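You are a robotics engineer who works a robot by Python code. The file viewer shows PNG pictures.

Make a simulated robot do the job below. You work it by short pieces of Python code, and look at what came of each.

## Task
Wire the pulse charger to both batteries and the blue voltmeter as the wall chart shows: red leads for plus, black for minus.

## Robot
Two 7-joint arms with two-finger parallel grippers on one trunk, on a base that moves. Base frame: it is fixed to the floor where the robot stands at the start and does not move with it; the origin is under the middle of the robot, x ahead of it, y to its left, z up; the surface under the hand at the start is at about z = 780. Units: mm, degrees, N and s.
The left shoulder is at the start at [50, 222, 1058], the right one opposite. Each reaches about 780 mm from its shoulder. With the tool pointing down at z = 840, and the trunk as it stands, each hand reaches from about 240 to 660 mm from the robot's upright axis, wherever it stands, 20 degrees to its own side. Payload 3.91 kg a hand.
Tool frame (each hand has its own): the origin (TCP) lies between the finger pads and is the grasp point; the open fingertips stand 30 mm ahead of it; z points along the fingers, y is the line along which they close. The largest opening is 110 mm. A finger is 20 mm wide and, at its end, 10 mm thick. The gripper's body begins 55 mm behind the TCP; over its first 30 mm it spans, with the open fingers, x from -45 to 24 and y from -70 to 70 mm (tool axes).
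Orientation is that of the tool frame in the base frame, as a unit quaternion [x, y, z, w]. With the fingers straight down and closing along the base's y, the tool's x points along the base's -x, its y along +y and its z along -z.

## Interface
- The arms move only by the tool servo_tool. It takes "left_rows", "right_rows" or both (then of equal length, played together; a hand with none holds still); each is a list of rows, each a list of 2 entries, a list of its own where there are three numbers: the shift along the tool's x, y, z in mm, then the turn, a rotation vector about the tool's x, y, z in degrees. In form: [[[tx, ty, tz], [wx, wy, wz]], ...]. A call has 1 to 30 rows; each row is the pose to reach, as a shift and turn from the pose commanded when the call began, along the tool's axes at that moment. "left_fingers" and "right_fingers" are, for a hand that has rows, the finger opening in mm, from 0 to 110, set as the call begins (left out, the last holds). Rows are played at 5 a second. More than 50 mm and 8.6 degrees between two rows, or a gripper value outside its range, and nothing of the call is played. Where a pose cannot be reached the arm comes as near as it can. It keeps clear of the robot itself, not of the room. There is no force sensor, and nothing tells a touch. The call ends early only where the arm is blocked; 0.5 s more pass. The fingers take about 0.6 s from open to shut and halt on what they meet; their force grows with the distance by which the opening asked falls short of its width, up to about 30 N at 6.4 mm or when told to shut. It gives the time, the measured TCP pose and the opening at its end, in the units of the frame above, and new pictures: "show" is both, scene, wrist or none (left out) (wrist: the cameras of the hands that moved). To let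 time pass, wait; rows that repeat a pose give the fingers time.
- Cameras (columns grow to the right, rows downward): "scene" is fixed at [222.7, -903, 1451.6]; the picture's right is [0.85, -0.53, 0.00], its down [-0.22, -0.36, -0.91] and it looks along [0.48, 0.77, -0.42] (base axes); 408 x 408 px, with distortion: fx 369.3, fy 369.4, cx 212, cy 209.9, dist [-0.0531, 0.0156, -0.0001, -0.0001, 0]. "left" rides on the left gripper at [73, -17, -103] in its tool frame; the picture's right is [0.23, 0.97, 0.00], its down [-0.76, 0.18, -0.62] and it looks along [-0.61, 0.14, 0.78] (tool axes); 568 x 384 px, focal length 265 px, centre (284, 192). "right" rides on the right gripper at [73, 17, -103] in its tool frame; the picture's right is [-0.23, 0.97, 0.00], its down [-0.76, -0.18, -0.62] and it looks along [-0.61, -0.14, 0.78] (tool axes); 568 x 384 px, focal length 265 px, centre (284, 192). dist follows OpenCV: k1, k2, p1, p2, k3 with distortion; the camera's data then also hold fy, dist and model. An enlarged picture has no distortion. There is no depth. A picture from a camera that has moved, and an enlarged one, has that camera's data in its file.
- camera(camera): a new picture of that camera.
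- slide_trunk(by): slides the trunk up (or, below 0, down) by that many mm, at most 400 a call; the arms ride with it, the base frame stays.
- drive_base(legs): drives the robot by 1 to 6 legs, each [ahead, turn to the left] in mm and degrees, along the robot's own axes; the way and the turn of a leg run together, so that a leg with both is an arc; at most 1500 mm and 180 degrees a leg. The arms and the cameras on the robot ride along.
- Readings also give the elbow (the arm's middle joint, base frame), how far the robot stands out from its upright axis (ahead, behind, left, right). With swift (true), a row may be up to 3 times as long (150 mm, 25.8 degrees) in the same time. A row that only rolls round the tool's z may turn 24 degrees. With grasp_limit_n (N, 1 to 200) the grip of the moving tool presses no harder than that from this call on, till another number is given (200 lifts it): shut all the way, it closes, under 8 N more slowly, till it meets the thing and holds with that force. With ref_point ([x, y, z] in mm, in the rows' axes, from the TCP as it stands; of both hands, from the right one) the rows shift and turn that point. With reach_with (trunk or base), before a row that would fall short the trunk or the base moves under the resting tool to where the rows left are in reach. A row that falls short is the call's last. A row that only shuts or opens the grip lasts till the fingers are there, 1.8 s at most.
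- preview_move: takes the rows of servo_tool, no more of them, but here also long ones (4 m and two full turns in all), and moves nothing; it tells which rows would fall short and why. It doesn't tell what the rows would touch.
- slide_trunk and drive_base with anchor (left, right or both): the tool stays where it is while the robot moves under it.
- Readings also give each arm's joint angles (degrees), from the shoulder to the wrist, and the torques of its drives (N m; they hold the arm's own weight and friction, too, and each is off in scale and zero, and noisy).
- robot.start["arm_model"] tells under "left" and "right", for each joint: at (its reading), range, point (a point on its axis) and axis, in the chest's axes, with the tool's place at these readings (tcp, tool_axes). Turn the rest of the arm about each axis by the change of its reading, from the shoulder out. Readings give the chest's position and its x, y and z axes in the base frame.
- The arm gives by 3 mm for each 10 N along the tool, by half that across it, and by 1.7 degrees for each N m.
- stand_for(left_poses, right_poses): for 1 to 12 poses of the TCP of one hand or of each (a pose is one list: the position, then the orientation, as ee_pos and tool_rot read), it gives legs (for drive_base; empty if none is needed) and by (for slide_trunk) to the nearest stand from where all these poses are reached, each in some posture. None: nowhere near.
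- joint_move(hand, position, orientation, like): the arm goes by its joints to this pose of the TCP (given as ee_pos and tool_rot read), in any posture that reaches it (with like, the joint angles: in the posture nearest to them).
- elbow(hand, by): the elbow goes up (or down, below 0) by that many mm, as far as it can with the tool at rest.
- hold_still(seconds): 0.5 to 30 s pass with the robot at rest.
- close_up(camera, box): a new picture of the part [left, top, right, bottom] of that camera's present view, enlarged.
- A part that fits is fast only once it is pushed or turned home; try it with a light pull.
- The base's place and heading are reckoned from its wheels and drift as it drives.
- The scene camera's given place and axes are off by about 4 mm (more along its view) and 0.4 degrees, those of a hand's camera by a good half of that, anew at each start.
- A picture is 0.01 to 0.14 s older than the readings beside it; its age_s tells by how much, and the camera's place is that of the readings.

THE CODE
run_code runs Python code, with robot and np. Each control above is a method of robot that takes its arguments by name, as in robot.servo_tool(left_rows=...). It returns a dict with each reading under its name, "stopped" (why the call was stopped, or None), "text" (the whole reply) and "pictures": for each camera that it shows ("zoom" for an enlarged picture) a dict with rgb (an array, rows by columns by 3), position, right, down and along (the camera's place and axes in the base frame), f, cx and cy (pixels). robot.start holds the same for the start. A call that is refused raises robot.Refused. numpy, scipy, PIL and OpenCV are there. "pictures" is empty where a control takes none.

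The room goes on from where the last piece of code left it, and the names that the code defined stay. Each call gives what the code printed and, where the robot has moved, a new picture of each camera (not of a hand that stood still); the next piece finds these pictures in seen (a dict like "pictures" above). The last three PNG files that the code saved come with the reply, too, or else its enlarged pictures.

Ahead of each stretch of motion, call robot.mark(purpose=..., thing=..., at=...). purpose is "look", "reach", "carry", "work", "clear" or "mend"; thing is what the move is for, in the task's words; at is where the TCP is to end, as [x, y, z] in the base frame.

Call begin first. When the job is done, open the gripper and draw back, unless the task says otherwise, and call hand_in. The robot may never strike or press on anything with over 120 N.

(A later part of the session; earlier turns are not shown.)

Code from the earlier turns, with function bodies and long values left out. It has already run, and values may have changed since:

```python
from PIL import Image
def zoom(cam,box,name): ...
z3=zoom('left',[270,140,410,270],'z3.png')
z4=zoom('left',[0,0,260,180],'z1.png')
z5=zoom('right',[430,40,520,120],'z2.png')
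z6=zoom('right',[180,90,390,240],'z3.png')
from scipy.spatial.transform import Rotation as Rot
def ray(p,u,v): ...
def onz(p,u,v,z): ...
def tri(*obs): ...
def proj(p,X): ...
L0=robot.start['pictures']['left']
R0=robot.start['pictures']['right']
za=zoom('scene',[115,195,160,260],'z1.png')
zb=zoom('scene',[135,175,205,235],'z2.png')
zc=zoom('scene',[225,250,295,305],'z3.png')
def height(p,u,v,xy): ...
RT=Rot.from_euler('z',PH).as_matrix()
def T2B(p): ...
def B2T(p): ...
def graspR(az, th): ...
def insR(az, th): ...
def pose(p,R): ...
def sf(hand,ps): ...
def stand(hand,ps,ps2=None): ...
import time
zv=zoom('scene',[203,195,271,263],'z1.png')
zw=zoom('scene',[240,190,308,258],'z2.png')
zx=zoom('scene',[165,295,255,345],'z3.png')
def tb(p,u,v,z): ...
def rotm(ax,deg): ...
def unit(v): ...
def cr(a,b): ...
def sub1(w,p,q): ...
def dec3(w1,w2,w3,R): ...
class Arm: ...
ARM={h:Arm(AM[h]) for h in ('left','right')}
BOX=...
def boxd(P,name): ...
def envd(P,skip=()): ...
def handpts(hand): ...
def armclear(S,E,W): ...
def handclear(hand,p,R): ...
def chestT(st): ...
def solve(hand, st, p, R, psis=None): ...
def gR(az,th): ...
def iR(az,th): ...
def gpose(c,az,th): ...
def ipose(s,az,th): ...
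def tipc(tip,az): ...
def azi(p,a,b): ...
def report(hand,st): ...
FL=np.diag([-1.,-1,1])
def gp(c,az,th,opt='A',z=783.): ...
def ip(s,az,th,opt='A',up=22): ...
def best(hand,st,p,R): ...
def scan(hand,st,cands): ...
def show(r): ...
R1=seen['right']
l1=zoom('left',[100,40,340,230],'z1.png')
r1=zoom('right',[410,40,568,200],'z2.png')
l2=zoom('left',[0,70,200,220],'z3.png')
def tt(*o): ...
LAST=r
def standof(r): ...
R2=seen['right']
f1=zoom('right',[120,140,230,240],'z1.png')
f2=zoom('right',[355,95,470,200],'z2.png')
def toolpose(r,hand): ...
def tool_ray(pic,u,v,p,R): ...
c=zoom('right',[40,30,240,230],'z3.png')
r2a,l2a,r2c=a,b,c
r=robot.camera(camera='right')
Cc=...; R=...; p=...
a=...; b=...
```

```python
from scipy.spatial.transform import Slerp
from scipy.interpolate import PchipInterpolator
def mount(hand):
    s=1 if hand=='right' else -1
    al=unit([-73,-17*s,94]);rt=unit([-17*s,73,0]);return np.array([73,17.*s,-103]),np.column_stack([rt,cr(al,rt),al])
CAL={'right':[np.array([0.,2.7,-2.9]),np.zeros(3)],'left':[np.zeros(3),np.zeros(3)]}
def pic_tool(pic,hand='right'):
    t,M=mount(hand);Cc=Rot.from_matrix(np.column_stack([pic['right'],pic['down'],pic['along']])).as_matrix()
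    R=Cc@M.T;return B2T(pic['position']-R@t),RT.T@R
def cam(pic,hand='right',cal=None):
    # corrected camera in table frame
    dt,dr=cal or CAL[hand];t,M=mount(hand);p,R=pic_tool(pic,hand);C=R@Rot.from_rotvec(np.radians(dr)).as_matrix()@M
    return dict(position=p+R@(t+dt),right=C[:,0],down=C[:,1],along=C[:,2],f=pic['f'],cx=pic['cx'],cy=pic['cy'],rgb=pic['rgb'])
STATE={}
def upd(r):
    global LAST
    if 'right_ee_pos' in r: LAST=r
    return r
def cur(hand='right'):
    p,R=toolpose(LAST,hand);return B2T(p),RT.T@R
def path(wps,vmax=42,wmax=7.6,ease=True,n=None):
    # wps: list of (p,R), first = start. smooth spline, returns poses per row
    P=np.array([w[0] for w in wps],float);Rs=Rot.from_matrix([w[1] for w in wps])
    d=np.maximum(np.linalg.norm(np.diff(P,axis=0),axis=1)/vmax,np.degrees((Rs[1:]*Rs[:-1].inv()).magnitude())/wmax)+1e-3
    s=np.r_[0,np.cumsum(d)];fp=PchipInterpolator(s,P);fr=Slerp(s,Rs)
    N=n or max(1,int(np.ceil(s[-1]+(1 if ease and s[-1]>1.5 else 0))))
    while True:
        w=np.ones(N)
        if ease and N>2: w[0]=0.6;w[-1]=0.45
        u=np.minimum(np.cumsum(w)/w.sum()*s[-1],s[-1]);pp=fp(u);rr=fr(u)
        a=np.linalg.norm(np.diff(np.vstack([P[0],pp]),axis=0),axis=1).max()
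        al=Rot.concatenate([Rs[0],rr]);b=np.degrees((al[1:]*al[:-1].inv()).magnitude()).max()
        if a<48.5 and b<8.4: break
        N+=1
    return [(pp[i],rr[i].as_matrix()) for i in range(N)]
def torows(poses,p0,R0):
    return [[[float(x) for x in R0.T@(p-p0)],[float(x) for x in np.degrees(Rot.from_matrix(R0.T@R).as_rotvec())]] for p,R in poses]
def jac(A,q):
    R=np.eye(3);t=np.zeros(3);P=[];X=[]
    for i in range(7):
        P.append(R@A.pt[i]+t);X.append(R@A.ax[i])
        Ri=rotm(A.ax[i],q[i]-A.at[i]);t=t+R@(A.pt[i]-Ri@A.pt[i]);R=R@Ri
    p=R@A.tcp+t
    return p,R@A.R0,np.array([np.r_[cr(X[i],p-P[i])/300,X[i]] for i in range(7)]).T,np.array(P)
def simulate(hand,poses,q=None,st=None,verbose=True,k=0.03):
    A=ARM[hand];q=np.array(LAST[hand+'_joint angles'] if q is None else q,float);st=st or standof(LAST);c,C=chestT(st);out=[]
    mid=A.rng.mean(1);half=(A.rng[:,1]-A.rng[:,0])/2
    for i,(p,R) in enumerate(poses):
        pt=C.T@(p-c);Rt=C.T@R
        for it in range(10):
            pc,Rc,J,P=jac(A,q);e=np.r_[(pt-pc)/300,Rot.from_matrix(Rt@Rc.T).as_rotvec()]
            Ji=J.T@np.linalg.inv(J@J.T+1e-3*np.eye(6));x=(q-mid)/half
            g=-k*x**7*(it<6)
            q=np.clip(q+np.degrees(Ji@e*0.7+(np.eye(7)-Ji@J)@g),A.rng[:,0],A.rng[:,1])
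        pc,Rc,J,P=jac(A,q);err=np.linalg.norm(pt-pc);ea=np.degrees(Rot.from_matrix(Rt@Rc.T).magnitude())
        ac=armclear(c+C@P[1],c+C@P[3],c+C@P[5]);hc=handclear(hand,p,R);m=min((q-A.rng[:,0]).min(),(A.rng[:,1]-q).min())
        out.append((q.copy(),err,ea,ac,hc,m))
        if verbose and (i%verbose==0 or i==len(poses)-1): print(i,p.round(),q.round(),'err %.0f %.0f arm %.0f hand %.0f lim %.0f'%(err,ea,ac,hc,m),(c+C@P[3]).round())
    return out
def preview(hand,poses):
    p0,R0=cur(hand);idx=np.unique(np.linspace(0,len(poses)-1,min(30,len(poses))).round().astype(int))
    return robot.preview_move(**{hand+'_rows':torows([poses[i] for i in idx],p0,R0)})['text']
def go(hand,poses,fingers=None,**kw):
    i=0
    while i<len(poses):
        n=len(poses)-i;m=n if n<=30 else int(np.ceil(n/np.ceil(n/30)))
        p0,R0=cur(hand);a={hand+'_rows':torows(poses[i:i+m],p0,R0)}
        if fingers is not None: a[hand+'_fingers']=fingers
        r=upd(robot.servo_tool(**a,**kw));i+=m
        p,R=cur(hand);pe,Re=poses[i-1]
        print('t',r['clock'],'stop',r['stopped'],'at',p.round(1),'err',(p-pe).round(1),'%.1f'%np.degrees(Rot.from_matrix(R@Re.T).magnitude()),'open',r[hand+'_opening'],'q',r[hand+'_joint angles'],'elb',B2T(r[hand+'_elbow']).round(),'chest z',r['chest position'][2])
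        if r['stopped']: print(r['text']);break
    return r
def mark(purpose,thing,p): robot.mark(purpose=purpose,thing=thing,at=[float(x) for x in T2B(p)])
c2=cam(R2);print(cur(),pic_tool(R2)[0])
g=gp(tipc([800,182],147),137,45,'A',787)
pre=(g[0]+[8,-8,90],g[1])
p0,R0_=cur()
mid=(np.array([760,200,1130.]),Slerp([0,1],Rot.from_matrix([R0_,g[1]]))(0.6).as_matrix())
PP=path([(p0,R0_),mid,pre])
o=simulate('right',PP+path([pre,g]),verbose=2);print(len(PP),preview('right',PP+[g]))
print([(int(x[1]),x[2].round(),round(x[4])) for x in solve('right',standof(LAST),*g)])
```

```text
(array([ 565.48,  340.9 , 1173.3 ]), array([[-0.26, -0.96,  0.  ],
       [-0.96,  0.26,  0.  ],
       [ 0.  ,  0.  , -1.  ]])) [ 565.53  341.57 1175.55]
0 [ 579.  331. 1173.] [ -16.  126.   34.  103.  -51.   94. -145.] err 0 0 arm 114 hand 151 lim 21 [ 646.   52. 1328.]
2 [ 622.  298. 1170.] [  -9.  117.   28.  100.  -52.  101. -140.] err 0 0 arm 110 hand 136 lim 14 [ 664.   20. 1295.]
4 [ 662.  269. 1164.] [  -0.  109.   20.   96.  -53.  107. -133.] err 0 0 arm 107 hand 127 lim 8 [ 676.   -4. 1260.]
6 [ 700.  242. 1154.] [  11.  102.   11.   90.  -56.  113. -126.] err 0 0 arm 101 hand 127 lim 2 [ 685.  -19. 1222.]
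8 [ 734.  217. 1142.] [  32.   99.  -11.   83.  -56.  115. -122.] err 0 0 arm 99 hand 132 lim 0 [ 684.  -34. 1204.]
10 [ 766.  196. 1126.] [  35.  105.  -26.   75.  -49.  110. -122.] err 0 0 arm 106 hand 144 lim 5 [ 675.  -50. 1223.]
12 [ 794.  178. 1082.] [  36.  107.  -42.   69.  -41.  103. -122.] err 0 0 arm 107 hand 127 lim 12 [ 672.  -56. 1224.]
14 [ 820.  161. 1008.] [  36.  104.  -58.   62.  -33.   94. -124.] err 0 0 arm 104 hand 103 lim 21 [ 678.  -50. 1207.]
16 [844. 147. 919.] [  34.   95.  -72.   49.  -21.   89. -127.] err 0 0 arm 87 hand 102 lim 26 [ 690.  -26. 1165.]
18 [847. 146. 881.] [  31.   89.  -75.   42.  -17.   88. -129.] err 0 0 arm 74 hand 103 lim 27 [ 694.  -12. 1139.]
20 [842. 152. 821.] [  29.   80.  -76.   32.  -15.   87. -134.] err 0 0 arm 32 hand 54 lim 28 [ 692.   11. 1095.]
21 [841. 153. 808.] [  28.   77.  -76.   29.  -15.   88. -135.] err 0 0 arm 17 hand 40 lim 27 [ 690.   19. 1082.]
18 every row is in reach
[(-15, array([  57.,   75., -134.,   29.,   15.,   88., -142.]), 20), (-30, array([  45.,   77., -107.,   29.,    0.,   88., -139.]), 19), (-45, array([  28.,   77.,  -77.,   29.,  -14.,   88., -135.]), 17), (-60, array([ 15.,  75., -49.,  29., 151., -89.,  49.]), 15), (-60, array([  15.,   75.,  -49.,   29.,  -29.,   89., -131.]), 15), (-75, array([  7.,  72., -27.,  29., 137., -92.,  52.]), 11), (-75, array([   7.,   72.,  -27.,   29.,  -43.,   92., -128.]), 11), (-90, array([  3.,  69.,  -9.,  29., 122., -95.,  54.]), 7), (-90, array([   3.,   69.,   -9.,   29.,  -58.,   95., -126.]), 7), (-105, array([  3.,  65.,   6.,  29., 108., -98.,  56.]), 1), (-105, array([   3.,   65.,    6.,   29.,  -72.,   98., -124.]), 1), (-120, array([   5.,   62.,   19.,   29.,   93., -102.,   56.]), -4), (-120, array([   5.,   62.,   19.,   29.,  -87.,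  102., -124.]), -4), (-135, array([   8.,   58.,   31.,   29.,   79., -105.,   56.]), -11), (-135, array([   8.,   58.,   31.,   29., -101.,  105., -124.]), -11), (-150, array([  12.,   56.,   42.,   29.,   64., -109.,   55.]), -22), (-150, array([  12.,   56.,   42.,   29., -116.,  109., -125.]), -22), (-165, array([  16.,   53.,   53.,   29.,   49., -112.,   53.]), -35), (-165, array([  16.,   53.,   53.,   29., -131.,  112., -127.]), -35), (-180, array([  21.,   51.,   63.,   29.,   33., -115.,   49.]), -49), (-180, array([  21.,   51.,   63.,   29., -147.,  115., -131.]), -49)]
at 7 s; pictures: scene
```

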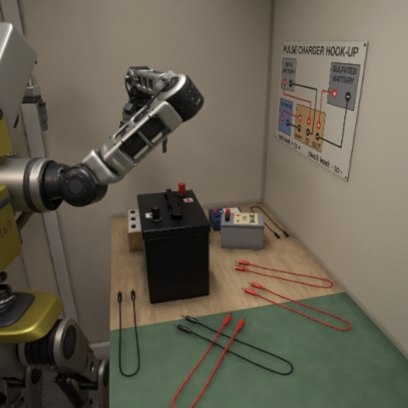

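```python
st=standof(LAST)
for z in(1156,1200):
  for th in(45,48,52):
    for az in(140,132,125):
        g=gp(tipc([803,180],147),az,th,'A',787);s=solve('right',(st[0],st[1],st[2],z),*g,psis=[-30,-45,-60,-75])
        print(z,th,az,sorted({(int(x[1]),round(x[4]),round(x[2][3])) for x in s}))
```

```text
1156 45 140 [(-75, -11, 17), (-60, -8, 17), (-45, -5, 17), (-30, -4, 17)]
1156 45 132 [(-75, 27, 34), (-60, 30, 34), (-45, 32, 34), (-30, 33, 34)]
1156 45 125 [(-75, 42, 44), (-60, 44, 44), (-45, 45, 44), (-30, 44, 44)]
1156 48 140 [(-75, 11, 29), (-60, 16, 29), (-45, 20, 29), (-30, 23, 29)]
1156 48 132 [(-75, 33, 40), (-60, 36, 40), (-45, 39, 40), (-30, 40, 40)]
1156 48 125 [(-75, 45, 48), (-60, 48, 48), (-45, 49, 48), (-30, 50, 48)]
1156 52 140 [(-75, 27, 39), (-60, 32, 39), (-45, 37, 39), (-30, 41, 39)]
1156 52 132 [(-75, 38, 47), (-60, 42, 47), (-45, 46, 47), (-30, 49, 47)]
1156 52 125 [(-75, 48, 53), (-60, 52, 53), (-45, 55, 53), (-30, 56, 53)]
1200 45 140 []
1200 45 132 []
1200 45 125 [(-75, 25, 29), (-60, 28, 29), (-45, 30, 29), (-30, 31, 29)]
1200 48 140 []
1200 48 132 [(-75, 17, 24), (-60, 21, 24), (-45, 24, 24), (-30, 26, 24)]
1200 48 125 [(-75, 33, 36), (-60, 37, 36), (-45, 40, 36), (-30, 41, 36)]
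1200 52 140 [(-75, 16, 23), (-60, 21, 23), (-45, 25, 23), (-30, 28, 23)]
1200 52 132 [(-75, 28, 35), (-60, 34, 35), (-45, 39, 35), (-30, 42, 35)]
1200 52 125 [(-75, 40, 43), (-60, 45, 43), (-45, 50, 43), (-30, 53, 43)]
at 7 s; pictures: none, as the robot has not moved
```

```python
g=gp(tipc([803,180],147),130,46,'A',787)
pre=(g[0]+[12,-14,75],g[1])
p0,R0_=cur()
mid=(np.array([770,195,1120.]),Slerp([0,1],Rot.from_matrix([R0_,g[1]]))(0.62).as_matrix())
PP=path([(p0,R0_),mid,pre])
o=simulate('right',PP,verbose=4)
mark('reach','red lead',g[0])
r=go('right',PP,fingers=30)
```

```text
0 [ 579.  332. 1173.] [ -16.  126.   34.  103.  -51.   94. -145.] err 0 0 arm 114 hand 151 lim 21 [ 645.   52. 1329.]
4 [ 660.  273. 1164.] [  -1.  110.   20.   96.  -53.  105. -133.] err 0 0 arm 107 hand 127 lim 10 [ 676.   -3. 1262.]
8 [ 730.  223. 1141.] [  37.   98.  -14.   85.  -58.  114. -120.] err 0 0 arm 97 hand 128 lim 1 [ 685.  -34. 1197.]
12 [ 790.  181. 1097.] [  40.  109.  -41.   73.  -43.  101. -120.] err 0 0 arm 108 hand 134 lim 14 [ 668.  -64. 1229.]
16 [839. 146. 950.] [  40.  102.  -74.   58.  -24.   85. -124.] err 0 0 arm 100 hand 93 lim 30 [ 681.  -50. 1192.]
18 [854. 136. 883.] [  37.   93.  -85.   47.  -11.   82. -127.] err 0 0 arm 84 hand 102 lim 33 [ 691.  -25. 1155.]
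t 11.4 stop None at [854.7 137.  884.9] err [0.7 1.2 1.4] 0.3 open 30.0 q [33.2, 93.5, -81.3, 46.8, -10.4, 82.3, -126.8] elb [ 691.  -23. 1156.] chest z 1155.8
at 11 s; pictures: scene, right
```

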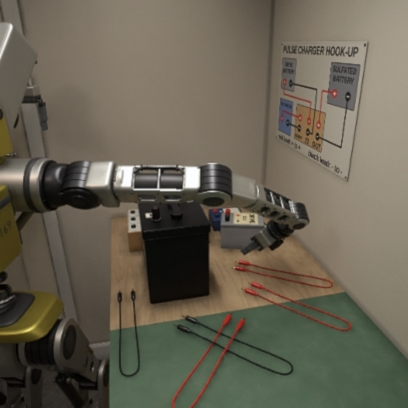

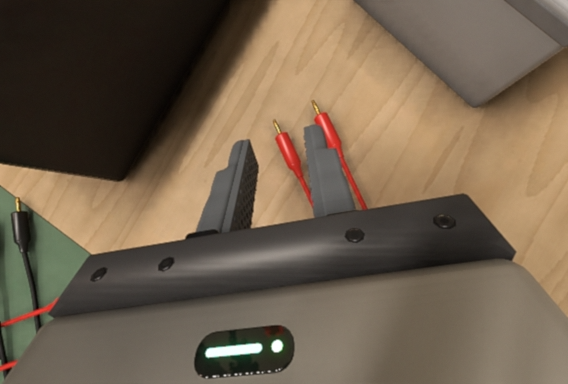

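```python
R3=seen['right'];S3=seen['scene']
r3=zoom('right',[228,90,358,186],'z1.png')
s3=zoom('scene',[225,200,315,290],'z2.png')
r3b=zoom('right',[0,160,150,260],'z3.png')
print(pic_tool(R3)[0],cur()[0])
```

```text
z1.png (384, 568, 3) {'position': array([ 875.6, -162.3, 1009.9]), 'right': array([ 0.97,  0.2 , -0.15]), 'down': array([ 0.18, -0.98, -0.08]), 'along': array([-0.17,  0.05, -0.98]), 'f': 1061.6, 'cx': 248.0, 'cy': 408.0, 'age_s': 0.048}
z2.png (408, 408, 3) {'position': array([ 222.7, -903. , 1451.6]), 'right': array([ 0.85, -0.53,  0.  ]), 'down': array([-0.22, -0.36, -0.91]), 'along': array([ 0.48,  0.77, -0.42]), 'f': 1661.2, 'cx': -58.6, 'cy': 44.9, 'age_s': 0.033}
z3.png (384, 568, 3) {'position': array([ 875.6, -162.3, 1009.9]), 'right': array([ 0.97,  0.2 , -0.15]), 'down': array([ 0.18, -0.98, -0.08]), 'along': array([-0.17,  0.05, -0.98]), 'f': 1005.0, 'cx': 1075.4, 'cy': 123.8, 'age_s': 0.048}
[855.55 137.08 885.05] [854.72 137.02 884.9 ]
at 11 s; pictures: z1.png, z2.png, z3.png
```

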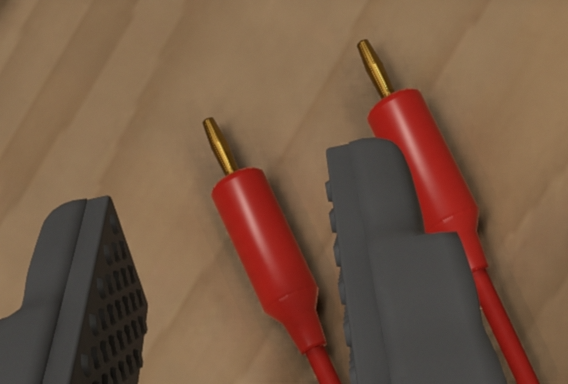

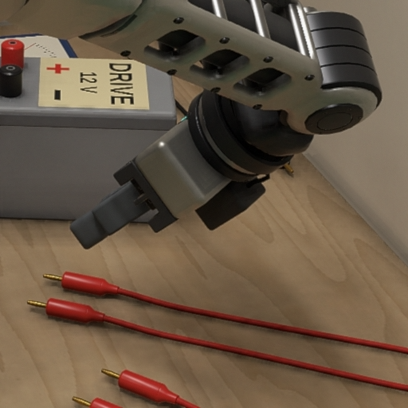

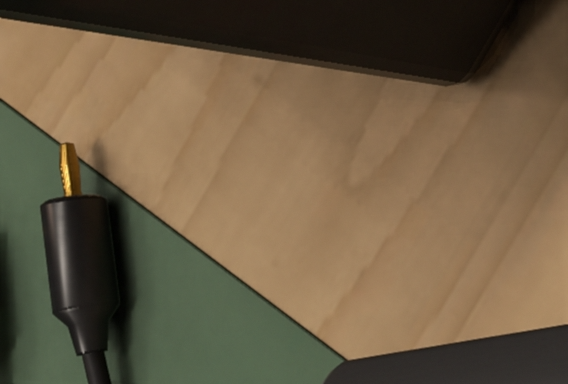

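```python
from scipy.optimize import least_squares
OBS=[]
def add(pic,camn,stand,**pts):
    meta={k:v for k,v in pic.items() if k!='rgb'};meta['rgb']=None
    for n,uv in pts.items(): OBS.append((meta,camn,stand,n,np.array(uv,float)))
add(z3,'left',0,OUTm=(267,176),INm=(340,216),OUTp=(228,215),INp=(299,253),METp=(366,286))
add(z4,'left',0,BA1=(484,170),BA2=(464,211),BB1=(205,194),BB2=(236,241),RA1=(184,342),RA2=(149,350))
add(z5,'right',0,BA1=(415,153),BA2=(339,282));add(z6,'right',0,BB1=(453,142),BB2=(485,180))
add(l1,'left',1,METp=(362,221),METm=(397,204),INp=(325,172),INm=(361,151),OUTp=(285,115),OUTm=(322,91))
add(r1,'right',1,METp=(457,228),METm=(517,182),INp=(409,183),INm=(470,133))
add(l2,'left',1,VMp=(425,322),DRVm=(200,208),DRVp=(243,256),BIGp=(70,101))
add(R1,'right',1,RC2=(279,150),RC1=(273,135),RB2=(229,122),RA1=(182,38),RA2=(161,46))
add(r2a,'right',2,OUTp=(231,117),OUTm=(301,81),INp=(272,213),INm=(336,184),METp=(306,296),METm=(367,271))
add(l2a,'left',2,OUTp=(149,15),OUTm=(246,16),INp=(222,180),INm=(310,179),METp=(284,316),METm=(364,315))
add(f1,'right',2,VMp=(426,211),VMm=(379,152),DRVp=(171,88));add(r2c,'right',2,DRVm=(252,206),BIGp=(244,83),BC1=(134,240))
add(r3,'right',2,RC1=(208,118),RC2=(362,40));add(r3b,'right',2,BB2=(67,143))
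add(za,'scene',0,OUTm=(179,188),INm=(176,143),METm=(174,100),BIGm=(317,75));add(zb,'scene',0,BIGp=(272,78))
add(zc,'scene',0,RC2=(55,108),RC1=(35,142),RB2=(131,230));add(zv,'scene',0,VMp=(71,90),VMm=(84,117),DRVm=(145,120),DRVp=(148,87))
add(zx,'scene',0,BB1=(38,225),BB2=(76,184),RA1=(302,171),RA2=(362,192));add(zw,'scene',0,BC1=(243,299))
# fingertip marks: (pic,hand,u,v,tool point)
FING=[(f1,'right',323,50,(9.5,-55.1,30)),(f1,'right',372,143,(-9.5,-55.1,30)),(f2,'right',156,60,(9.5,55.1,30)),(f2,'right',157,180,(-9.5,55.1,30)),(r3,'right',109,196,(9.5,-15,30)),(r3,'right',327,148,(9.5,15,30))]
def scam(pic,cal=None):
    dt,dr=cal or CAL['scene'];Q=Rot.from_rotvec(np.radians(dr)).as_matrix()@RT.T
    o=dict(pic);o.update(position=B2T(pic['position'])+dt,right=Q@pic['right'],down=Q@pic['down'],along=Q@pic['along']);return o
CAL['scene']=[np.zeros(3),np.zeros(3)]
FLAT=['BA1','BA2','BB1','BB2','RA1','RA2','RB2','RC1','RC2','BC1']
REF=2
def bundle(ref):
    names=sorted({o[3] for o in OBS});stands=sorted({o[2] for o in OBS if o[1]!='scene'}-{ref})+['scene']
    keys=sorted({(o[1],tuple(o[0]['position'])) for o in OBS if o[1]!='scene'})
    X0=[]
    for n in names:
        ob=[((scam(o[0]) if o[1]=='scene' else cam(o[0],o[1])),*o[4]) for o in OBS if o[3]==n]
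        X0.append(tri(*ob)[0] if len(ob)>1 else onz(*ob[0],1055))
    x0=np.r_[np.ravel(X0),np.zeros(18+3*len(stands)+6*len(keys)),780]
    pre=[(pic_tool(o[0],o[1]) if o[1]!='scene' else None) for o in OBS]
    def unpack(x):
        i=3*len(names);X=x[:i].reshape(-1,3);c=x[i:i+18].reshape(3,6);i+=18
        s=x[i:i+3*len(stands)].reshape(-1,3);i+=3*len(stands);k=x[i:-1].reshape(-1,6);return X,c,s,k
    def res(x):
        X,c,s,k=unpack(x);cal={n:[c[i,:3],c[i,3:]] for i,n in enumerate(['right','left','scene'])};out=[]
        MM={h:(mount(h)[0]+cal[h][0],Rot.from_rotvec(np.radians(cal[h][1])).as_matrix()@mount(h)[1]) for h in('right','left')}
        KR=Rot.from_rotvec(np.radians(k[:,3:])).as_matrix();sc={}
        for o,pt in zip(OBS,pre):
            pic,cn,sd,n,uv=o;P=X[names.index(n)]
            sd='scene' if cn=='scene' else sd
            if sd!=ref:
                d=s[stands.index(sd)];P=rotm([0,0,1],d[2])@(P-[170,60,0])+[170+d[0],60+d[1],0]
            if cn=='scene':
                if id(pic) not in sc: sc[id(pic)]=scam(pic,cal['scene'])
                e=proj(sc[id(pic)],P)-uv
            else:
                j=keys.index((cn,tuple(pic['position'])));p=pt[0]+k[j,:3];R=KR[j]@pt[1]
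                q=MM[cn][1].T@(R.T@(P-p)-MM[cn][0]);e=np.array([pic['cx'],pic['cy']])+pic['f']*q[:2]/q[2]-uv
            out+=list(e/1.2)
        for pic,h,u,v,T in FING:
            q=MM[h][1].T@(np.array(T)-MM[h][0]);out+=list((np.array([pic['cx'],pic['cy']])+pic['f']*q[:2]/q[2]-[u,v])/5)
        out+=list(c[:2,:3].ravel()/2.5)+list(c[:2,3:].ravel()/0.25)+list(c[2,:3]/4)+list(c[2,3:]/0.4)
        out+=list((s/[4,4,0.4]).ravel())+list((k/[.5,.5,.5,.07,.07,.07]).ravel())
        out+=[(X[names.index(n),2]-x[-1])/0.8 for n in FLAT if n in names]+[(X[i,2]-1055)/50 for i,n in enumerate(names) if n[:3]=='BIG']
        return np.array(out)
    so=least_squares(res,x0,loss='soft_l1',f_scale=2,max_nfev=25,x_scale='jac');X,c,s,k=unpack(so.x)
    cov=np.linalg.inv(so.jac.T@so.jac);sg=np.sqrt(np.diag(cov))
    print('cost',so.cost,'flat z',so.x[-1],sg[-1]);print('cal',c);print('stands',stands,s)
    e=so.fun[:2*len(OBS)].reshape(-1,2)*1.2
    for o,ee in zip(OBS,e):
        if np.linalg.norm(ee)>2.5: print('  big',o[1],o[2],o[3],ee)
    PT={n:X[i] for i,n in enumerate(names)}
    for i,n in enumerate(names): print(n,X[i].round(1),sg[3*i:3*i+3].round(1))
    return PT,c,dict(zip(stands,s))
PT,cc,SD=bundle(2)
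```

```text
cost 84.0455247948666 flat z 785.6040582808494 1.3652396174975787
cal [[-0.29  1.28 -2.32 -0.35  0.06 -0.08]
 [ 2.23  0.15  1.5  -0.03 -0.07 -0.03]
 [-0.37 -1.14  2.92  0.27 -0.03 -0.36]]
stands [0, 1, 'scene'] [[-1.96  1.46  0.34]
 [-0.52  1.43  0.04]
 [ 0.37  1.14  0.54]]
  big left 1 DRVp [0.62 2.62]
  big right 1 RC2 [ 4.04 -1.91]
  big right 1 RC1 [ 2.59 -1.99]
  big right 2 BC1 [ 16.28 -15.86]
BA1 [447.  143.7 785.6] [1.3 1.2 1.5]
BA2 [484.7 143.1 785.6] [1.2 1.2 1.5]
BB1 [580.2 -37.3 784.9] [1.4 1.1 1.5]
BB2 [607.1  -8.5 785. ] [1.2 0.9 1.3]
BC1 [1033.9  311.4  786. ] [2.  2.8 1.6]
BIGm [ 567.7  116.2 1055. ] [  8.9 112.9  50. ]
BIGp [ 664.2  268.5 1057.6] [0.8 0.8 1.2]
DRVm [830.5 331.9 901.4] [1.1 1.3 1.5]
DRVp [845.2 376.6 901. ] [1.2 1.4 1.6]
INm [510.7 465.  866.5] [1.  1.4 1.5]
INp [550.8 463.5 867.4] [1.  1.4 1.6]
METm [512.6 526.8 866.5] [1.1 1.6 1.6]
METp [552.7 525.4 867.1] [1.1 1.7 1.6]
OUTm [508.5 403.2 866.6] [0.9 1.3 1.5]
OUTp [548.5 401.6 867.3] [1.  1.3 1.8]
RA1 [739.7 -32.1 785.7] [1.3 1.2 1.5]
RA2 [768.6 -58.8 785.8] [1.4 1.3 1.5]
RB2 [828.2  92.3 785.5] [1.2 1.6 1.6]
RC1 [803.  183.2 785.9] [0.7 0.7 1.5]
RC2 [824.5 214.  785.9] [0.6 0.9 1.5]
VMm [832.1 476.4 836.7] [1.5 1.9 1.9]
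VMp [835.4 521.7 835.8] [1.6 2.  1.9]
at 11 s; pictures: none, as the robot has not moved
```

```python
OBS[:]=[o for o in OBS if o[3]!='BC1']
CAL['right']=[cc[0,:3],cc[0,3:]];CAL['left']=[cc[1,:3],cc[1,3:]];CAL['scene']=[cc[2,:3],cc[2,3:]]
BOX['table']=([419,-1500,700],[1110,690,780],0)
c3=cam(r3)
pts=[onz(c3,u,v,786.2) for u,v in[(208,118),(236,178),(290,297),(315,350),(211,190),(262,170),(264,306),(317,283)]]
print(np.round(pts,1),[round(np.linalg.norm(p-pts[0]),1) for p in pts[:4]],np.linalg.norm(pts[4]-pts[5]),np.linalg.norm(pts[6]-pts[7]))
d=pts[0]-pts[3];print(np.degrees(np.arctan2(d[1],d[0])))
def big(pic,box,name,s=3,grid=True):
    im=Image.fromarray(pic['rgb']).crop(box);im=im.resize((im.width*s,im.height*s),Image.BICUBIC);im.save(name)
r3c=zoom('right',[258,112,322,184],'z1.png')
print([tb for tb in [onz(cam(R3),u,v,780).round() for u,v in[(122,181),(474,107),(355,0),(567,54),(0,165)]]])
```

```text
[[803.2 183.3 786.2]
 [815.6 174.5 786.2]
 [839.4 157.3 786.2]
 [849.9 149.9 786.2]
 [812.1 169.5 786.2]
 [819.8 178.7 786.2]
 [835.4 152.9 786.2]
 [843.  162.7 786.2]] [np.float64(0.0), np.float64(15.2), np.float64(44.6), np.float64(57.4)] 12.018682135991954 12.440895382655327
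144.50332153905805
z1.png (384, 568, 3) {'position': array([ 875.6, -162.3, 1009.9]), 'right': array([ 0.97,  0.2 , -0.15]), 'down': array([ 0.18, -0.98, -0.08]), 'along': array([-0.17,  0.05, -0.98]), 'f': 1415.4, 'cx': 252.0, 'cy': 426.7, 'age_s': 0.048}
[array([698.,  62., 780.]), array([944., 270., 780.]), array([811., 314., 780.]), array([984., 339., 780.]), array([561.,   5., 780.])]
at 11 s; pictures: z1.png
```

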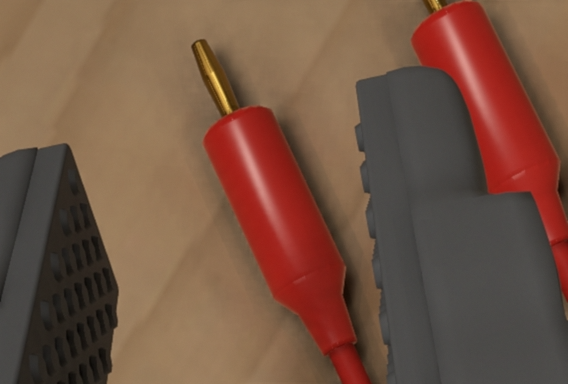

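```python
BOX['big']=([520,60,775],[705,326,1008],0)
def gc(tip,az,d=34): return np.array(tip[:2],float)-d*np.array([np.cos(np.radians(az)),np.sin(np.radians(az))])
def gpz(c,az,th,opt='A',gap=0.8):
    # lowest finger corner `gap` above the bench, right under the grasp centre
    R=gR(az,th);corner=np.array([c[0],c[1],780+gap]);p=corner-R[:,2]*30+R[:,0]*10*min(1,(90-th)/25)
    if th>65: p[2]=780+gap+30*np.sin(np.radians(th))+10*abs(np.cos(np.radians(th)))
    return p,(R if opt=='A' else R@FL)
g=gpz(gc([803.2,183.3],144.5),131,46);print(g[0])
PP=path([cur(),(g[0]+[2,-2,25],g[1]),g],vmax=22)
o=simulate('right',PP,verbose=2)
mark('reach','red lead',g[0])
r=go('right',PP)
r4=zoom('right',[228,90,358,186],'z1.png')
s4=zoom('scene',[215,230,285,300],'z2.png')
```

```text
[839.83 153.26 809.33]
0 [851. 141. 874.] [  33.   93.  -82.   47.  -10.   81. -127.] err 0 0 arm 82 hand 102 lim 34 [ 692.  -22. 1152.]
2 [842. 151. 837.] [  31.   88.  -83.   45.   -8.   79. -130.] err 0 0 arm 61 hand 66 lim 36 [ 693.  -10. 1130.]
4 [840. 153. 809.] [  29.   83.  -84.   40.   -6.   79. -132.] err 0 0 arm 42 hand 38 lim 36 [ 693.    2. 1108.]
t 12.8 stop None at [839.5 152.7 809.3] err [-0.4 -0.6 -0. ] 0.5 open 30.0 q [29.1, 82.9, -83.5, 39.7, -6.8, 79.0, -131.8] elb [ 690.    1. 1105.] chest z 1155.8
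z1.png (384, 568, 3) {'position': array([ 866.3, -140.7,  933.5]), 'right': array([ 0.96,  0.21, -0.17]), 'down': array([ 0.2 , -0.98, -0.08]), 'along': array([-0.18,  0.05, -0.98]), 'f': 1061.6, 'cx': 248.0, 'cy': 408.0, 'age_s': 0.05}
z2.png (408, 408, 3) {'position': array([ 222.7, -903. , 1451.6]), 'right': array([ 0.85, -0.53,  0.  ]), 'down': array([-0.22, -0.36, -0.91]), 'along': array([ 0.48,  0.77, -0.42]), 'f': 2139.7, 'cx': -17.5, 'cy': -116.6, 'age_s': 0.035}
at 13 s; pictures: scene, right, z1.png, z2.png
```

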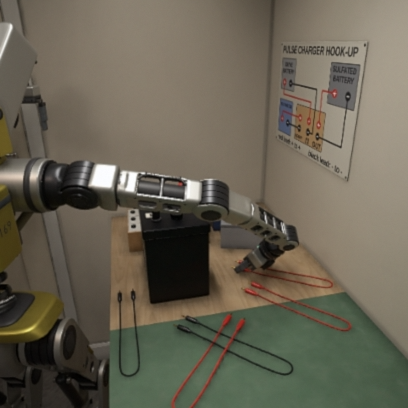

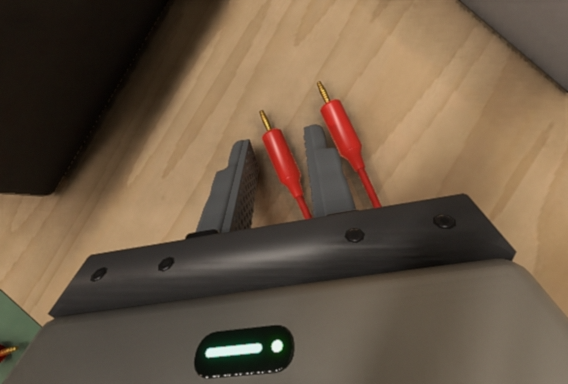

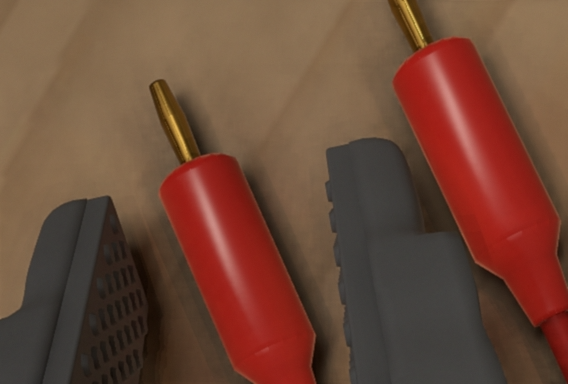

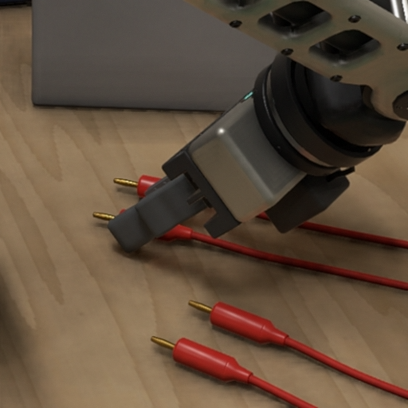

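```python
c4=cam(r4)
print(tri((c3,208,118),(c4,156,81)),onz(c4,156,81,786),np.linalg.norm(onz(c4,160,192,786)-onz(c4,237,160,786)))
GP=pic_tool(r4)
def grip(hand,w,**kw):
    r=upd(robot.servo_tool(**{hand+'_rows':[[[0,0,0],[0,0,0]]],hand+'_fingers':w},**kw));print('open',r[hand+'_opening'],cur(hand)[0],r['stopped']);return r
mark('reach','red lead',g[0])
r=grip('right',0)
r5=zoom('right',[228,90,358,186],'z1.png')
```

```text
(array([807.48, 180.38, 798.34]), array([0.13, 0.13])) [802.14 182.98 786.  ] 12.251336704725738
open 11.2 [839.45 152.69 810.2 ] None
z1.png (384, 568, 3) {'position': array([ 866.5, -140.6,  934.3]), 'right': array([ 0.96,  0.21, -0.17]), 'down': array([ 0.2 , -0.98, -0.08]), 'along': array([-0.18,  0.04, -0.98]), 'f': 1061.6, 'cx': 248.0, 'cy': 408.0, 'age_s': 0.034}
at 13 s; pictures: scene, right, z1.png
```

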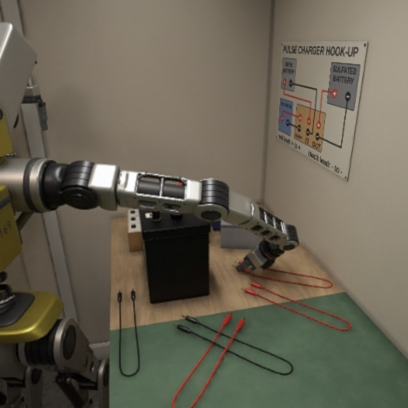

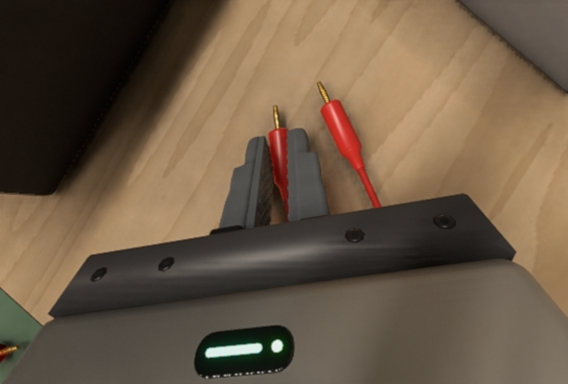

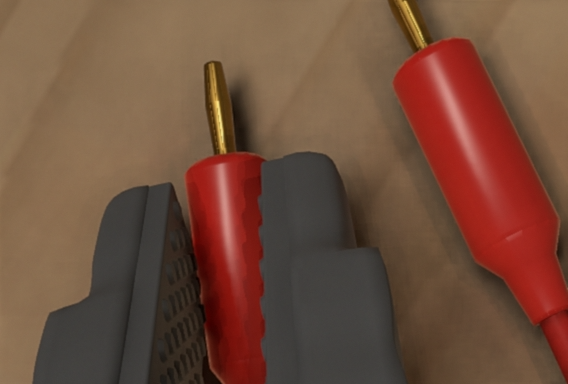

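```python
c5=cam(r5);p5,R5=pic_tool(r5);p5=p5*0+np.array([p5[0],p5[1],809.6])
def camat(pic,p,R,hand='right'):
    dt,dr=CAL[hand];t,M=mount(hand);C=R@Rot.from_rotvec(np.radians(dr)).as_matrix()@M
    return dict(position=p+R@(t+dt),right=C[:,0],down=C[:,1],along=C[:,2],f=pic['f'],cx=pic['cx'],cy=pic['cy'],rgb=pic['rgb'])
c5=camat(r5,p5,R5)
tipT=R5.T@(onz(c5,212,63,786)-p5);baseT=R5.T@(onz(c5,225,165,786)-p5)
print(tipT,baseT,unit(tipT-baseT))
HELD=dict(tip=tipT,dir=R5.T@np.array([np.cos(np.radians(131)),np.sin(np.radians(131)),0]))
def insp(tip,az,held=None):
    # tool pose that puts the held pin tip at `tip`, pin down, fingers pointing along az
    h=held or HELD;d=unit(h['dir']);zt=np.array([0,0,1.]);e=unit(zt-d*(d@zt))
    w=np.array([np.cos(np.radians(az)),np.sin(np.radians(az)),0]);dn=np.array([0,0,-1.])
    R=np.column_stack([dn,w,cr(dn,w)])@np.column_stack([d,e,cr(d,e)]).T
    return np.array(tip,float)-R@h['tip'],R
BOX['drv']=([806,290,775],[958,386,880],-17);BOX['vm']=([805,435,775],[940,545,830],0)
st=standof(LAST)
for az in(-20,0,15,30,45,60,80):
    g2=insp(PT['VMp']+[0,0,-15],az);s=solve('right',st,*g2,psis=[-15,-30,-45,-60,-75])
    print(az,g2[0].round(),[(int(x[1]),x[2].round().astype(int).tolist(),round(x[4]),round(x[5])) for x in s[:3]])
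```

```text
[17.45  0.9  49.79] [ 6.18  0.25 38.87] [0.72 0.04 0.7 ]
-20 [813. 529. 868.] []
0 [812. 521. 868.] [(-45, [88, 28, -136, 39, 76, -60, 103], 18, 4), (-45, [88, 28, -136, 39, -104, 60, -77], 18, 4), (-60, [83, 31, -120, 39, 62, -65, 101], 2, 4)]
15 [813. 515. 868.] [(-45, [94, 37, -140, 57, 65, -51, 105], 8, 4), (-45, [94, 37, -140, 57, -115, 51, -75], 8, 4), (-60, [87, 42, -122, 57, 55, -57, 100], -11, 4)]
30 [815. 509. 868.] [(-45, [98, 44, -143, 66, 56, -39, 101], -4, 4), (-45, [98, 44, -143, 66, -124, 39, -79], -4, 4), (-60, [90, 49, -124, 66, 49, -46, 94], -21, 4)]
45 [819. 504. 868.] [(-45, [101, 50, -146, 69, 50, -26, 93], -11, 4), (-45, [101, 50, -146, 69, -130, 26, -87], -11, 4), (-60, [91, 56, -125, 69, 48, -33, 81], -18, 4)]
60 [824. 501. 868.] [(-45, [101, 54, -146, 67, 60, -12, 70], 0, 4), (-45, [101, 54, -146, 67, -120, 12, -110], 0, 4), (-60, [90, 60, -125, 67, 62, -19, 54], -2, 4)]
80 [832. 498. 868.] [(-60, [86, 61, -120, 56, 142, -19, -41], 24, -7), (-60, [86, 61, -120, 56, -38, 19, 139], 24, -7), (-75, [72, 63, -95, 56, 117, -25, -29], 14, -7)]
at 13 s; pictures: none, as the robot has not moved
```

```python
BOX['pp']=([648,253,1000],[680,285,1059],0);BOX['handle']=([603,105,1000],[645,300,1034],0)
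for s_ in [(175,61,75,1200),(175,61,75,1235),(175,61,90,1200),(176,110,80,1200),(176,150,85,1200),(176,150,85,1156),(176,200,90,1156),(176,250,90,1156)]:
    t=''
    for az in(-15,0,15,30,45):
        g2=insp(PT['VMp']+[0,0,-15],az);s=solve('right',s_,*g2,psis=[-15,-25,-35,-45,-55,-65,-75])
        t+=' | %d: '%az+(','.join('%d:%d'%(x[0],x[1]) for x in sorted({(int(x[1]),round(x[4])) for x in s if x[3]>3})[::-1][:3]))
    print(s_,t)
```

```text
(175, 61, 75, 1200)  | -15:  | 0: -35:38,-45:32,-55:25 | 15: -45:20,-55:9,-65:-3 | 30: -45:9,-55:-1,-65:-11 | 45: -45:-7,-55:-16,-65:-23
(175, 61, 75, 1235)  | -15:  | 0:  | 15: -45:25,-55:16,-65:6 | 30: -45:13,-55:4,-65:-5 | 45: -45:-4,-55:-13,-65:-21
(175, 61, 90, 1200)  | -15: -35:68,-45:56,-55:44 | 0: -45:55,-55:39,-65:21 | 15: -45:41,-55:24,-65:7 | 30: -55:8,-65:-5,-75:-17 | 45: -55:-5,-65:-15,-75:-22
(176, 110, 80, 1200)  | -15: -45:60,-55:45,-65:30 | 0: -45:61,-55:43,-65:25 | 15: -45:45,-55:28,-65:10 | 30: -55:10,-65:-3,-75:-15 | 45: -55:-1,-65:-11,-75:-18
(176, 150, 85, 1200)  | -15: -45:75,-55:69,-65:45 | 0: -55:61,-65:37,-75:13 | 15: -55:39,-65:17,-75:-4 | 30: -25:51,-55:18,-65:2 | 45: -15:27,-25:22,-35:17
(176, 150, 85, 1156)  | -15: -55:51,-65:28,-75:2 | 0: -55:48,-65:23,-75:-3 | 15: -15:86,-25:77,-35:67 | 30: -15:54,-25:49,-35:42 | 45: -15:25,-25:20,-35:15
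(176, 200, 90, 1156)  | -15: -15:75,-25:75,-35:75 | 0: -15:94,-25:94,-35:94 | 15: -15:93,-25:86,-35:74 | 30: -15:58,-25:52,-35:46 | 45: -15:29,-25:23,-35:17
(176, 250, 90, 1156)  | -15: -15:75,-25:75,-35:75 | 0: -15:94,-25:94,-35:94 | 15: -15:94,-25:90,-35:78 | 30: -15:60,-25:54,-35:47 | 45: -15:31,-25:25,-35:19
at 13 s; pictures: none, as the robot has not moved
```

```python
def ride(pose,st,turn=0,ahead=0,dz=0):
    p,R=pose;c=np.array([st[0],st[1],0]);Q=rotm([0,0,1],turn);h=np.radians(st[2]+turn/2)
    d=np.array([np.cos(h)*ahead,np.sin(h)*ahead,dz])
    return (c+Q@(p-c)+d,Q@R),(st[0]+d[0],st[1]+d[1],st[2]+turn,st[3]+dz)
def slerp(Ra,Rb,t): return Slerp([0,1],Rot.from_matrix([Ra,Rb]))(t).as_matrix()
p0,R0_=cur()
pre2=insp(PT['VMp']+[0,0,45],-5)
Rend=rotm([0,0,1],-15)@pre2[1]
A1=(np.array([885,235,985.]),slerp(R0_,Rend,0.85))
PP=path([(p0,R0_),(p0+[3,0,45],R0_),(np.array([860,180,930.]),slerp(R0_,Rend,0.3)),A1])
o=simulate('right',PP,verbose=2)
B1,st2=ride(A1,st,15.3,0,45);print(B1[0],st2)
P2=path([B1,(pre2[0]+[0,-20,40],pre2[1]),pre2,insp(PT['VMp']+[0,0,-15],-5)])
o2=simulate('right',P2,q=o[-1][0],st=st2,verbose=1)
print(preview('right',PP))
```

```text
0 [841. 153. 837.] [  31.   87.  -82.   45.   -9.   79. -129.] err 0 0 arm 59 hand 64 lim 36 [ 693.   -9. 1129.]
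2 [849. 159. 891.] [  36.   98.  -74.   60.  -27.   72. -118.] err 0 0 arm 93 hand 99 lim 43 [ 687.  -36. 1178.]
4 [858. 177. 925.] [  35.  102.  -62.   70.  -49.   69. -105.] err 0 0 arm 100 hand 101 lim 45 [ 682.  -44. 1197.]
6 [866. 192. 948.] [ 32. 103. -51.  77. -69.  70. -94.] err 0 0 arm 101 hand 99 lim 44 [ 682.  -42. 1205.]
8 [874. 207. 968.] [ 28. 101. -40.  83. -88.  75. -85.] err 0 0 arm 98 hand 84 lim 40 [ 685.  -33. 1200.]
10 [881. 223. 982.] [  26.   95.  -30.   87. -108.   85.  -80.] err 0 0 arm 89 hand 65 lim 30 [ 692.  -19. 1177.]
12 [885. 235. 985.] [  26.   88.  -27.   90. -124.   92.  -81.] err 0 0 arm 74 hand 49 lim 23 [ 695.   -5. 1148.]
[ 813.9   416.24 1030.  ] (np.float64(174.77915648076728), np.float64(60.94601266589515), np.float64(90.04727993152471), np.float64(1200.8))
0 [ 813.  438. 1021.] [  31.   80.  -26.   86. -134.   97.  -84.] err 0 0 arm 58 hand 79 lim 18 [ 688.  158. 1157.]
1 [ 812.  469. 1002.] [  38.   71.  -31.   80. -146.   98.  -87.] err 0 0 arm 25 hand 93 lim 17 [ 675.  191. 1127.]
2 [812. 494. 979.] [  43.   65.  -38.   74. -154.   95.  -87.] err 0 0 arm 5 hand 109 lim 10 [ 661.  217. 1111.]
3 [812. 514. 952.] [  47.   60.  -43.   66. -157.   91.  -87.] err 0 0 arm -12 hand 88 lim 7 [ 647.  239. 1100.]
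4 [812. 523. 919.] [  48.   56.  -47.   59. -158.   86.  -85.] err 0 0 arm -20 hand 55 lim 6 [ 636.  252. 1092.]
5 [812. 523. 884.] [  47.   54.  -51.   54. -157.   81.  -82.] err 0 0 arm -24 hand 21 lim 7 [ 628.  258. 1083.]
6 [812. 523. 868.] [  48.   53.  -54.   51. -156.   78.  -80.] err 0 0 arm -23 hand 4 lim 8 [ 624.  262. 1080.]
every row is in reach
at 13 s; pictures: scene
```

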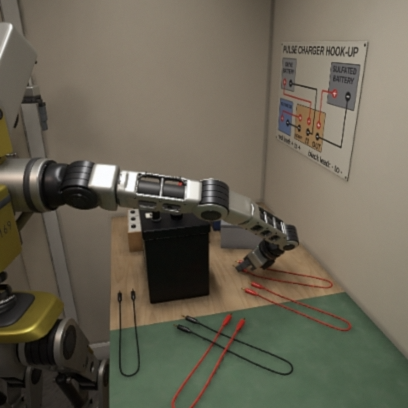

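```python
def psi_of(hand,q):
    A=ARM[hand];_,_,P=A.fk(q);u=unit(P[5]-P[1]);up=unit(np.array([0,0,1.])-u*u[2]);sd=cr(up,u);e=P[3]-P[1]
    return np.degrees(np.arctan2(e@sd,e@up))
def swivel(hand,q,psi):
    A=ARM[hand];p,R,P=A.fk(q);q=np.array(q,float);z0=P[3][2]
    for ps in np.linspace(psi_of(hand,q),psi,12)[1:]:
        s=A.ik(p,R,[ps])
        if not s: break
        b=min(s,key=lambda x:np.abs(x[1]-q).sum())
        if np.abs(b[1]-q).max()>45: break
        q=b[1]
    return q,A.fk(q)[2][3][2]-z0,psi_of(hand,q)
print(psi_of('right',o[-1][0]))
for ps in(-60,-45,-30):
    q1,dz,pp_=swivel('right',o[-1][0],ps);print(q1.round(),dz,pp_)
    o2=simulate('right',P2,q=q1,st=st2,verbose=3)
```

```text
-90.70953710684002
[  26.   88.  -27.   90. -124.   92.  -81.] 0.0 -90.70953710684002
0 [ 813.  438. 1021.] [  31.   80.  -26.   86. -134.   97.  -84.] err 0 0 arm 58 hand 79 lim 18 [ 688.  158. 1157.]
3 [812. 514. 952.] [  47.   60.  -43.   66. -157.   91.  -87.] err 0 0 arm -12 hand 88 lim 7 [ 647.  239. 1100.]
6 [812. 523. 868.] [  48.   53.  -54.   51. -156.   78.  -80.] err 0 0 arm -23 hand 4 lim 8 [ 624.  262. 1080.]
[  26.   88.  -27.   90. -124.   92.  -81.] 0.0 -90.70953710684002
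0 [ 813.  438. 1021.] [  31.   80.  -26.   86. -134.   97.  -84.] err 0 0 arm 58 hand 79 lim 18 [ 688.  158. 1157.]
3 [812. 514. 952.] [  47.   60.  -43.   66. -157.   91.  -87.] err 0 0 arm -12 hand 88 lim 7 [ 647.  239. 1100.]
6 [812. 523. 868.] [  48.   53.  -54.   51. -156.   78.  -80.] err 0 0 arm -23 hand 4 lim 8 [ 624.  262. 1080.]
[  26.   88.  -27.   90. -124.   92.  -81.] 0.0 -90.70953710684002
0 [ 813.  438. 1021.] [  31.   80.  -26.   86. -134.   97.  -84.] err 0 0 arm 58 hand 79 lim 18 [ 688.  158. 1157.]
3 [812. 514. 952.] [  47.   60.  -43.   66. -157.   91.  -87.] err 0 0 arm -12 hand 88 lim 7 [ 647.  239. 1100.]
6 [812. 523. 868.] [  48.   53.  -54.   51. -156.   78.  -80.] err 0 0 arm -23 hand 4 lim 8 [ 624.  262. 1080.]
at 13 s; pictures: none, as the robot has not moved
```

```python
def raise_elbow(hand,q,dz,verbose=False):
    A=ARM[hand];q=np.array(q,float);p0,R0,J,P=jac(A,q);z0=P[3][2];nprev=None
    for i in range(400):
        p,R,J,P=jac(A,q)
        if (P[3][2]-z0-dz)*np.sign(dz)>=0: break
        n=np.linalg.svd(J)[2][-1]
        if nprev is None:
            s=np.sign((A.fk(q+n*0.5)[2][3][2]-P[3][2])*dz);n=n*s
        elif n@nprev<0: n=-n
        nprev=n;e=np.r_[(p0-p)/300,Rot.from_matrix(R0@R.T).as_rotvec()]
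        qn=q+n*1.5+np.degrees(np.linalg.pinv(J)@e)
        if (qn<A.rng[:,0]+3).any() or (qn>A.rng[:,1]-3).any(): break
        q=qn
    return q,A.fk(q)[2][3][2]-z0,psi_of(hand,q)
for dz in(90,140,180):
    q1,dz_,pp_=raise_elbow('right',o[-1][0],dz);print(q1.round(),dz_,pp_)
    o2=simulate('right',P2,q=q1,st=st2,verbose=3)
print('raise later')
oa=simulate('right',P2[:2],q=o[-1][0],st=st2,verbose=0)
for dz in(100,150):
    q1,dz_,pp_=raise_elbow('right',oa[-1][0],dz);print(q1.round(),dz_,pp_)
    o2=simulate('right',P2[2:],q=q1,st=st2,verbose=2)
```

```text
[ 140.   89. -143.   90. -122.   90.  -79.] 11.94957250066507 -87.14724588905952
0 [ 813.  438. 1021.] [ 131.   82. -141.   86. -119.   85.  -75.] err 0 0 arm 95 hand 79 lim 6 [ 690.  162. 1224.]
3 [812. 514. 952.] [ 100.   60. -134.   66. -118.   73.  -67.] err 0 0 arm 86 hand 88 lim 13 [ 648.  271. 1216.]
6 [812. 523. 868.] [  82.   53. -126.   51. -117.   64.  -65.] err 0 0 arm 46 hand 4 lim 21 [ 624.  301. 1161.]
[ 140.   89. -143.   90. -122.   90.  -79.] 11.94957250066507 -87.14724588905952
0 [ 813.  438. 1021.] [ 131.   82. -141.   86. -119.   85.  -75.] err 0 0 arm 95 hand 79 lim 6 [ 690.  162. 1224.]
3 [812. 514. 952.] [ 100.   60. -134.   66. -118.   73.  -67.] err 0 0 arm 86 hand 88 lim 13 [ 648.  271. 1216.]
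6 [812. 523. 868.] [  82.   53. -126.   51. -117.   64.  -65.] err 0 0 arm 46 hand 4 lim 21 [ 624.  301. 1161.]
[ 140.   89. -143.   90. -122.   90.  -79.] 11.94957250066507 -87.14724588905952
0 [ 813.  438. 1021.] [ 131.   82. -141.   86. -119.   85.  -75.] err 0 0 arm 95 hand 79 lim 6 [ 690.  162. 1224.]
3 [812. 514. 952.] [ 100.   60. -134.   66. -118.   73.  -67.] err 0 0 arm 86 hand 88 lim 13 [ 648.  271. 1216.]
6 [812. 523. 868.] [  82.   53. -126.   51. -117.   64.  -65.] err 0 0 arm 46 hand 4 lim 21 [ 624.  301. 1161.]
raise later
[ 115.   75. -132.   80. -120.   81.  -72.] 100.6013610477199 -71.91796834232005
0 [812. 494. 979.] [ 106.   68. -131.   74. -121.   78.  -69.] err 0 0 arm 88 hand 109 lim 16 [ 666.  238. 1224.]
2 [812. 523. 919.] [  91.   57. -127.   59. -119.   70.  -67.] err 0 0 arm 68 hand 55 lim 20 [ 639.  285. 1191.]
4 [812. 523. 868.] [  81.   53. -124.   51. -118.   65.  -65.] err 0 0 arm 43 hand 4 lim 23 [ 625.  299. 1158.]
[ 123.   72. -144.   80. -116.   78.  -70.] 115.24103379464864 -66.70568680633943
0 [812. 494. 979.] [ 111.   65. -140.   74. -117.   75.  -67.] err 0 0 arm 96 hand 109 lim 7 [ 662.  243. 1236.]
2 [812. 523. 919.] [  93.   56. -132.   59. -116.   68.  -66.] err 0 0 arm 75 hand 55 lim 15 [ 636.  289. 1198.]
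4 [812. 523. 868.] [  82.   52. -127.   51. -116.   64.  -64.] err 0 0 arm 48 hand 4 lim 20 [ 623.  302. 1162.]
at 13 s; pictures: none, as the robot has not moved
```

```python
def fkT(hand,q,st):
    c,C=chestT(st);p,R,P=ARM[hand].fk(q);return c+C@p,C@R
def jcheck(hand,qs,st,n=8,pr=True):
    c,C=chestT(st);out=[];worst=999
    for qa,qb in zip(qs,qs[1:]):
        for t in np.linspace(0,1,n+1)[1:]:
            q=np.array(qa)*(1-t)+np.array(qb)*t;p,R,P=ARM[hand].fk(q);ac=armclear(c+C@P[1],c+C@P[3],c+C@P[5]);p=c+C@p;R=C@R;hc=handclear(hand,p,R)
            out.append((p,R));worst=min(worst,ac,hc)
            if pr: print(p.round(),q.round(),'arm %.0f hand %.0f'%(ac,hc),'pin',(R@HELD['dir']).round(1))
    return out,worst
st3=(st[0],st[1],st[2],1192)
p0,R0_=cur();lift=(p0+[0,0,36],R0_)
pre2=insp(PT['VMp']+[0,0,45],3)
for x in solve('right',st3,*pre2,psis=[-35,-45,-55]): print(x[1],x[2].round(),round(x[4]))
qpre=[x[2] for x in solve('right',st3,*pre2,psis=[-45]) if x[2][4]<0][0]
q0=np.array(LAST['right_joint angles'])
JP,w=jcheck('right',[q0,qpre],st3)
```

```text
-55 [  90.   34. -127.   47.   66.  -64.  102.] 51
-55 [  90.   34. -127.   47. -114.   64.  -78.] 51
-45 [  93.   32. -138.   47.   74.  -60.  104.] 62
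-45 [  93.   32. -138.   47. -106.   60.  -76.] 62
[802. 171. 797.] [  37.   76.  -90.   41.  -19.   77. -125.] arm 31 hand 21 pin [-0.7  0.7 -0.1]
[773. 194. 763.] [  45.   70.  -97.   42.  -32.   74. -118.] arm 10 hand -13 pin [-0.8  0.5 -0.2]
[758. 224. 744.] [  53.   64. -104.   43.  -44.   72. -111.] arm -5 hand -27 pin [-0.9  0.4 -0.3]
[758. 263. 740.] [  61.   57. -111.   43.  -56.   70. -104.] arm -12 hand -32 pin [-0.8  0.2 -0.5]
[769. 313. 754.] [  69.   51. -118.   44.  -69.   67.  -97.] arm -24 hand -33 pin [-0.7  0.  -0.7]
[787. 375. 789.] [  77.   44. -125.   45.  -81.   65.  -90.] arm -29 hand -23 pin [-0.5 -0.1 -0.8]
[804. 446. 847.] [  85.   38. -132.   46.  -93.   62.  -83.] arm 12 hand 3 pin [-0.3 -0.1 -1. ]
[812. 520. 928.] [  93.   32. -138.   47. -106.   60.  -76.] arm 62 hand 64 pin [-0.  0. -1.]
at 13 s; pictures: none, as the robot has not moved
```

```python
fin=insp(PT['VMp']+[0,0,-15],3)
rng=np.random.default_rng(0);res=[]
t0=time.time()
for i in range(60):
    v1=np.array([rng.uniform(815,880),rng.uniform(170,260),rng.uniform(900,980)]);v2=np.array([rng.uniform(790,880),rng.uniform(330,470),rng.uniform(960,1030)])
    t1=rng.uniform(0.05,0.4);t2=rng.uniform(0.5,0.95)
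    wps=[lift,(v1,slerp(R0_,pre2[1],t1)),(v2,slerp(R0_,pre2[1],t2)),pre2]
    PP=path(wps);o=simulate('right',PP+[fin],q=q0,st=st3,verbose=0)
    res.append((round(min(x[3] for x in o)),round(min(x[4] for x in o[:-1])),round(max(x[1] for x in o),1),len(PP),round(psi_of('right',o[-1][0])),v1.round(),v2.round(),round(t1,2),round(t2,2),o[-1][0].round()))
res.sort(key=lambda x:-x[0])
for x in res[:8]: print(x)
print(time.time()-t0)
```

```text
(0, 64, np.float64(0.0), 19, -77, array([872., 213., 973.]), array([859., 458., 969.]), 0.08, 0.53, array([  73.,   32.,  -99.,   36., -134.,   64.,  -82.]))
(-1, 64, np.float64(0.0), 17, -78, array([852., 244., 943.]), array([863., 470., 985.]), 0.11, 0.68, array([  72.,   32.,  -98.,   36., -135.,   65.,  -83.]))
(-2, 64, np.float64(0.0), 15, -79, array([876., 205., 913.]), array([869., 455., 963.]), 0.12, 0.79, array([  72.,   32.,  -96.,   36., -136.,   65.,  -83.]))
(-3, 44, np.float64(0.0), 17, -81, array([841., 252., 903.]), array([ 864.,  388., 1018.]), 0.05, 0.66, array([  71.,   32.,  -94.,   36., -138.,   65.,  -84.]))
(-3, 64, np.float64(0.0), 16, -81, array([866., 225., 915.]), array([ 801.,  401., 1017.]), 0.13, 0.53, array([  71.,   32.,  -94.,   36., -138.,   65.,  -84.]))
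(-4, 64, np.float64(0.0), 19, -82, array([858., 256., 974.]), array([857., 450., 977.]), 0.1, 0.8, array([  70.,   32.,  -93.,   36., -139.,   65.,  -84.]))
(-4, 64, np.float64(0.0), 15, -82, array([853., 233., 911.]), array([ 818.,  430., 1023.]), 0.17, 0.61, array([  71.,   32.,  -93.,   36., -139.,   65.,  -84.]))
(-5, 52, np.float64(0.0), 17, -84, array([860., 252., 966.]), array([806., 435., 966.]), 0.2, 0.68, array([  70.,   32.,  -90.,   36., -141.,   66.,  -84.]))
7.120572328567505
at 13 s; pictures: none, as the robot has not moved
```

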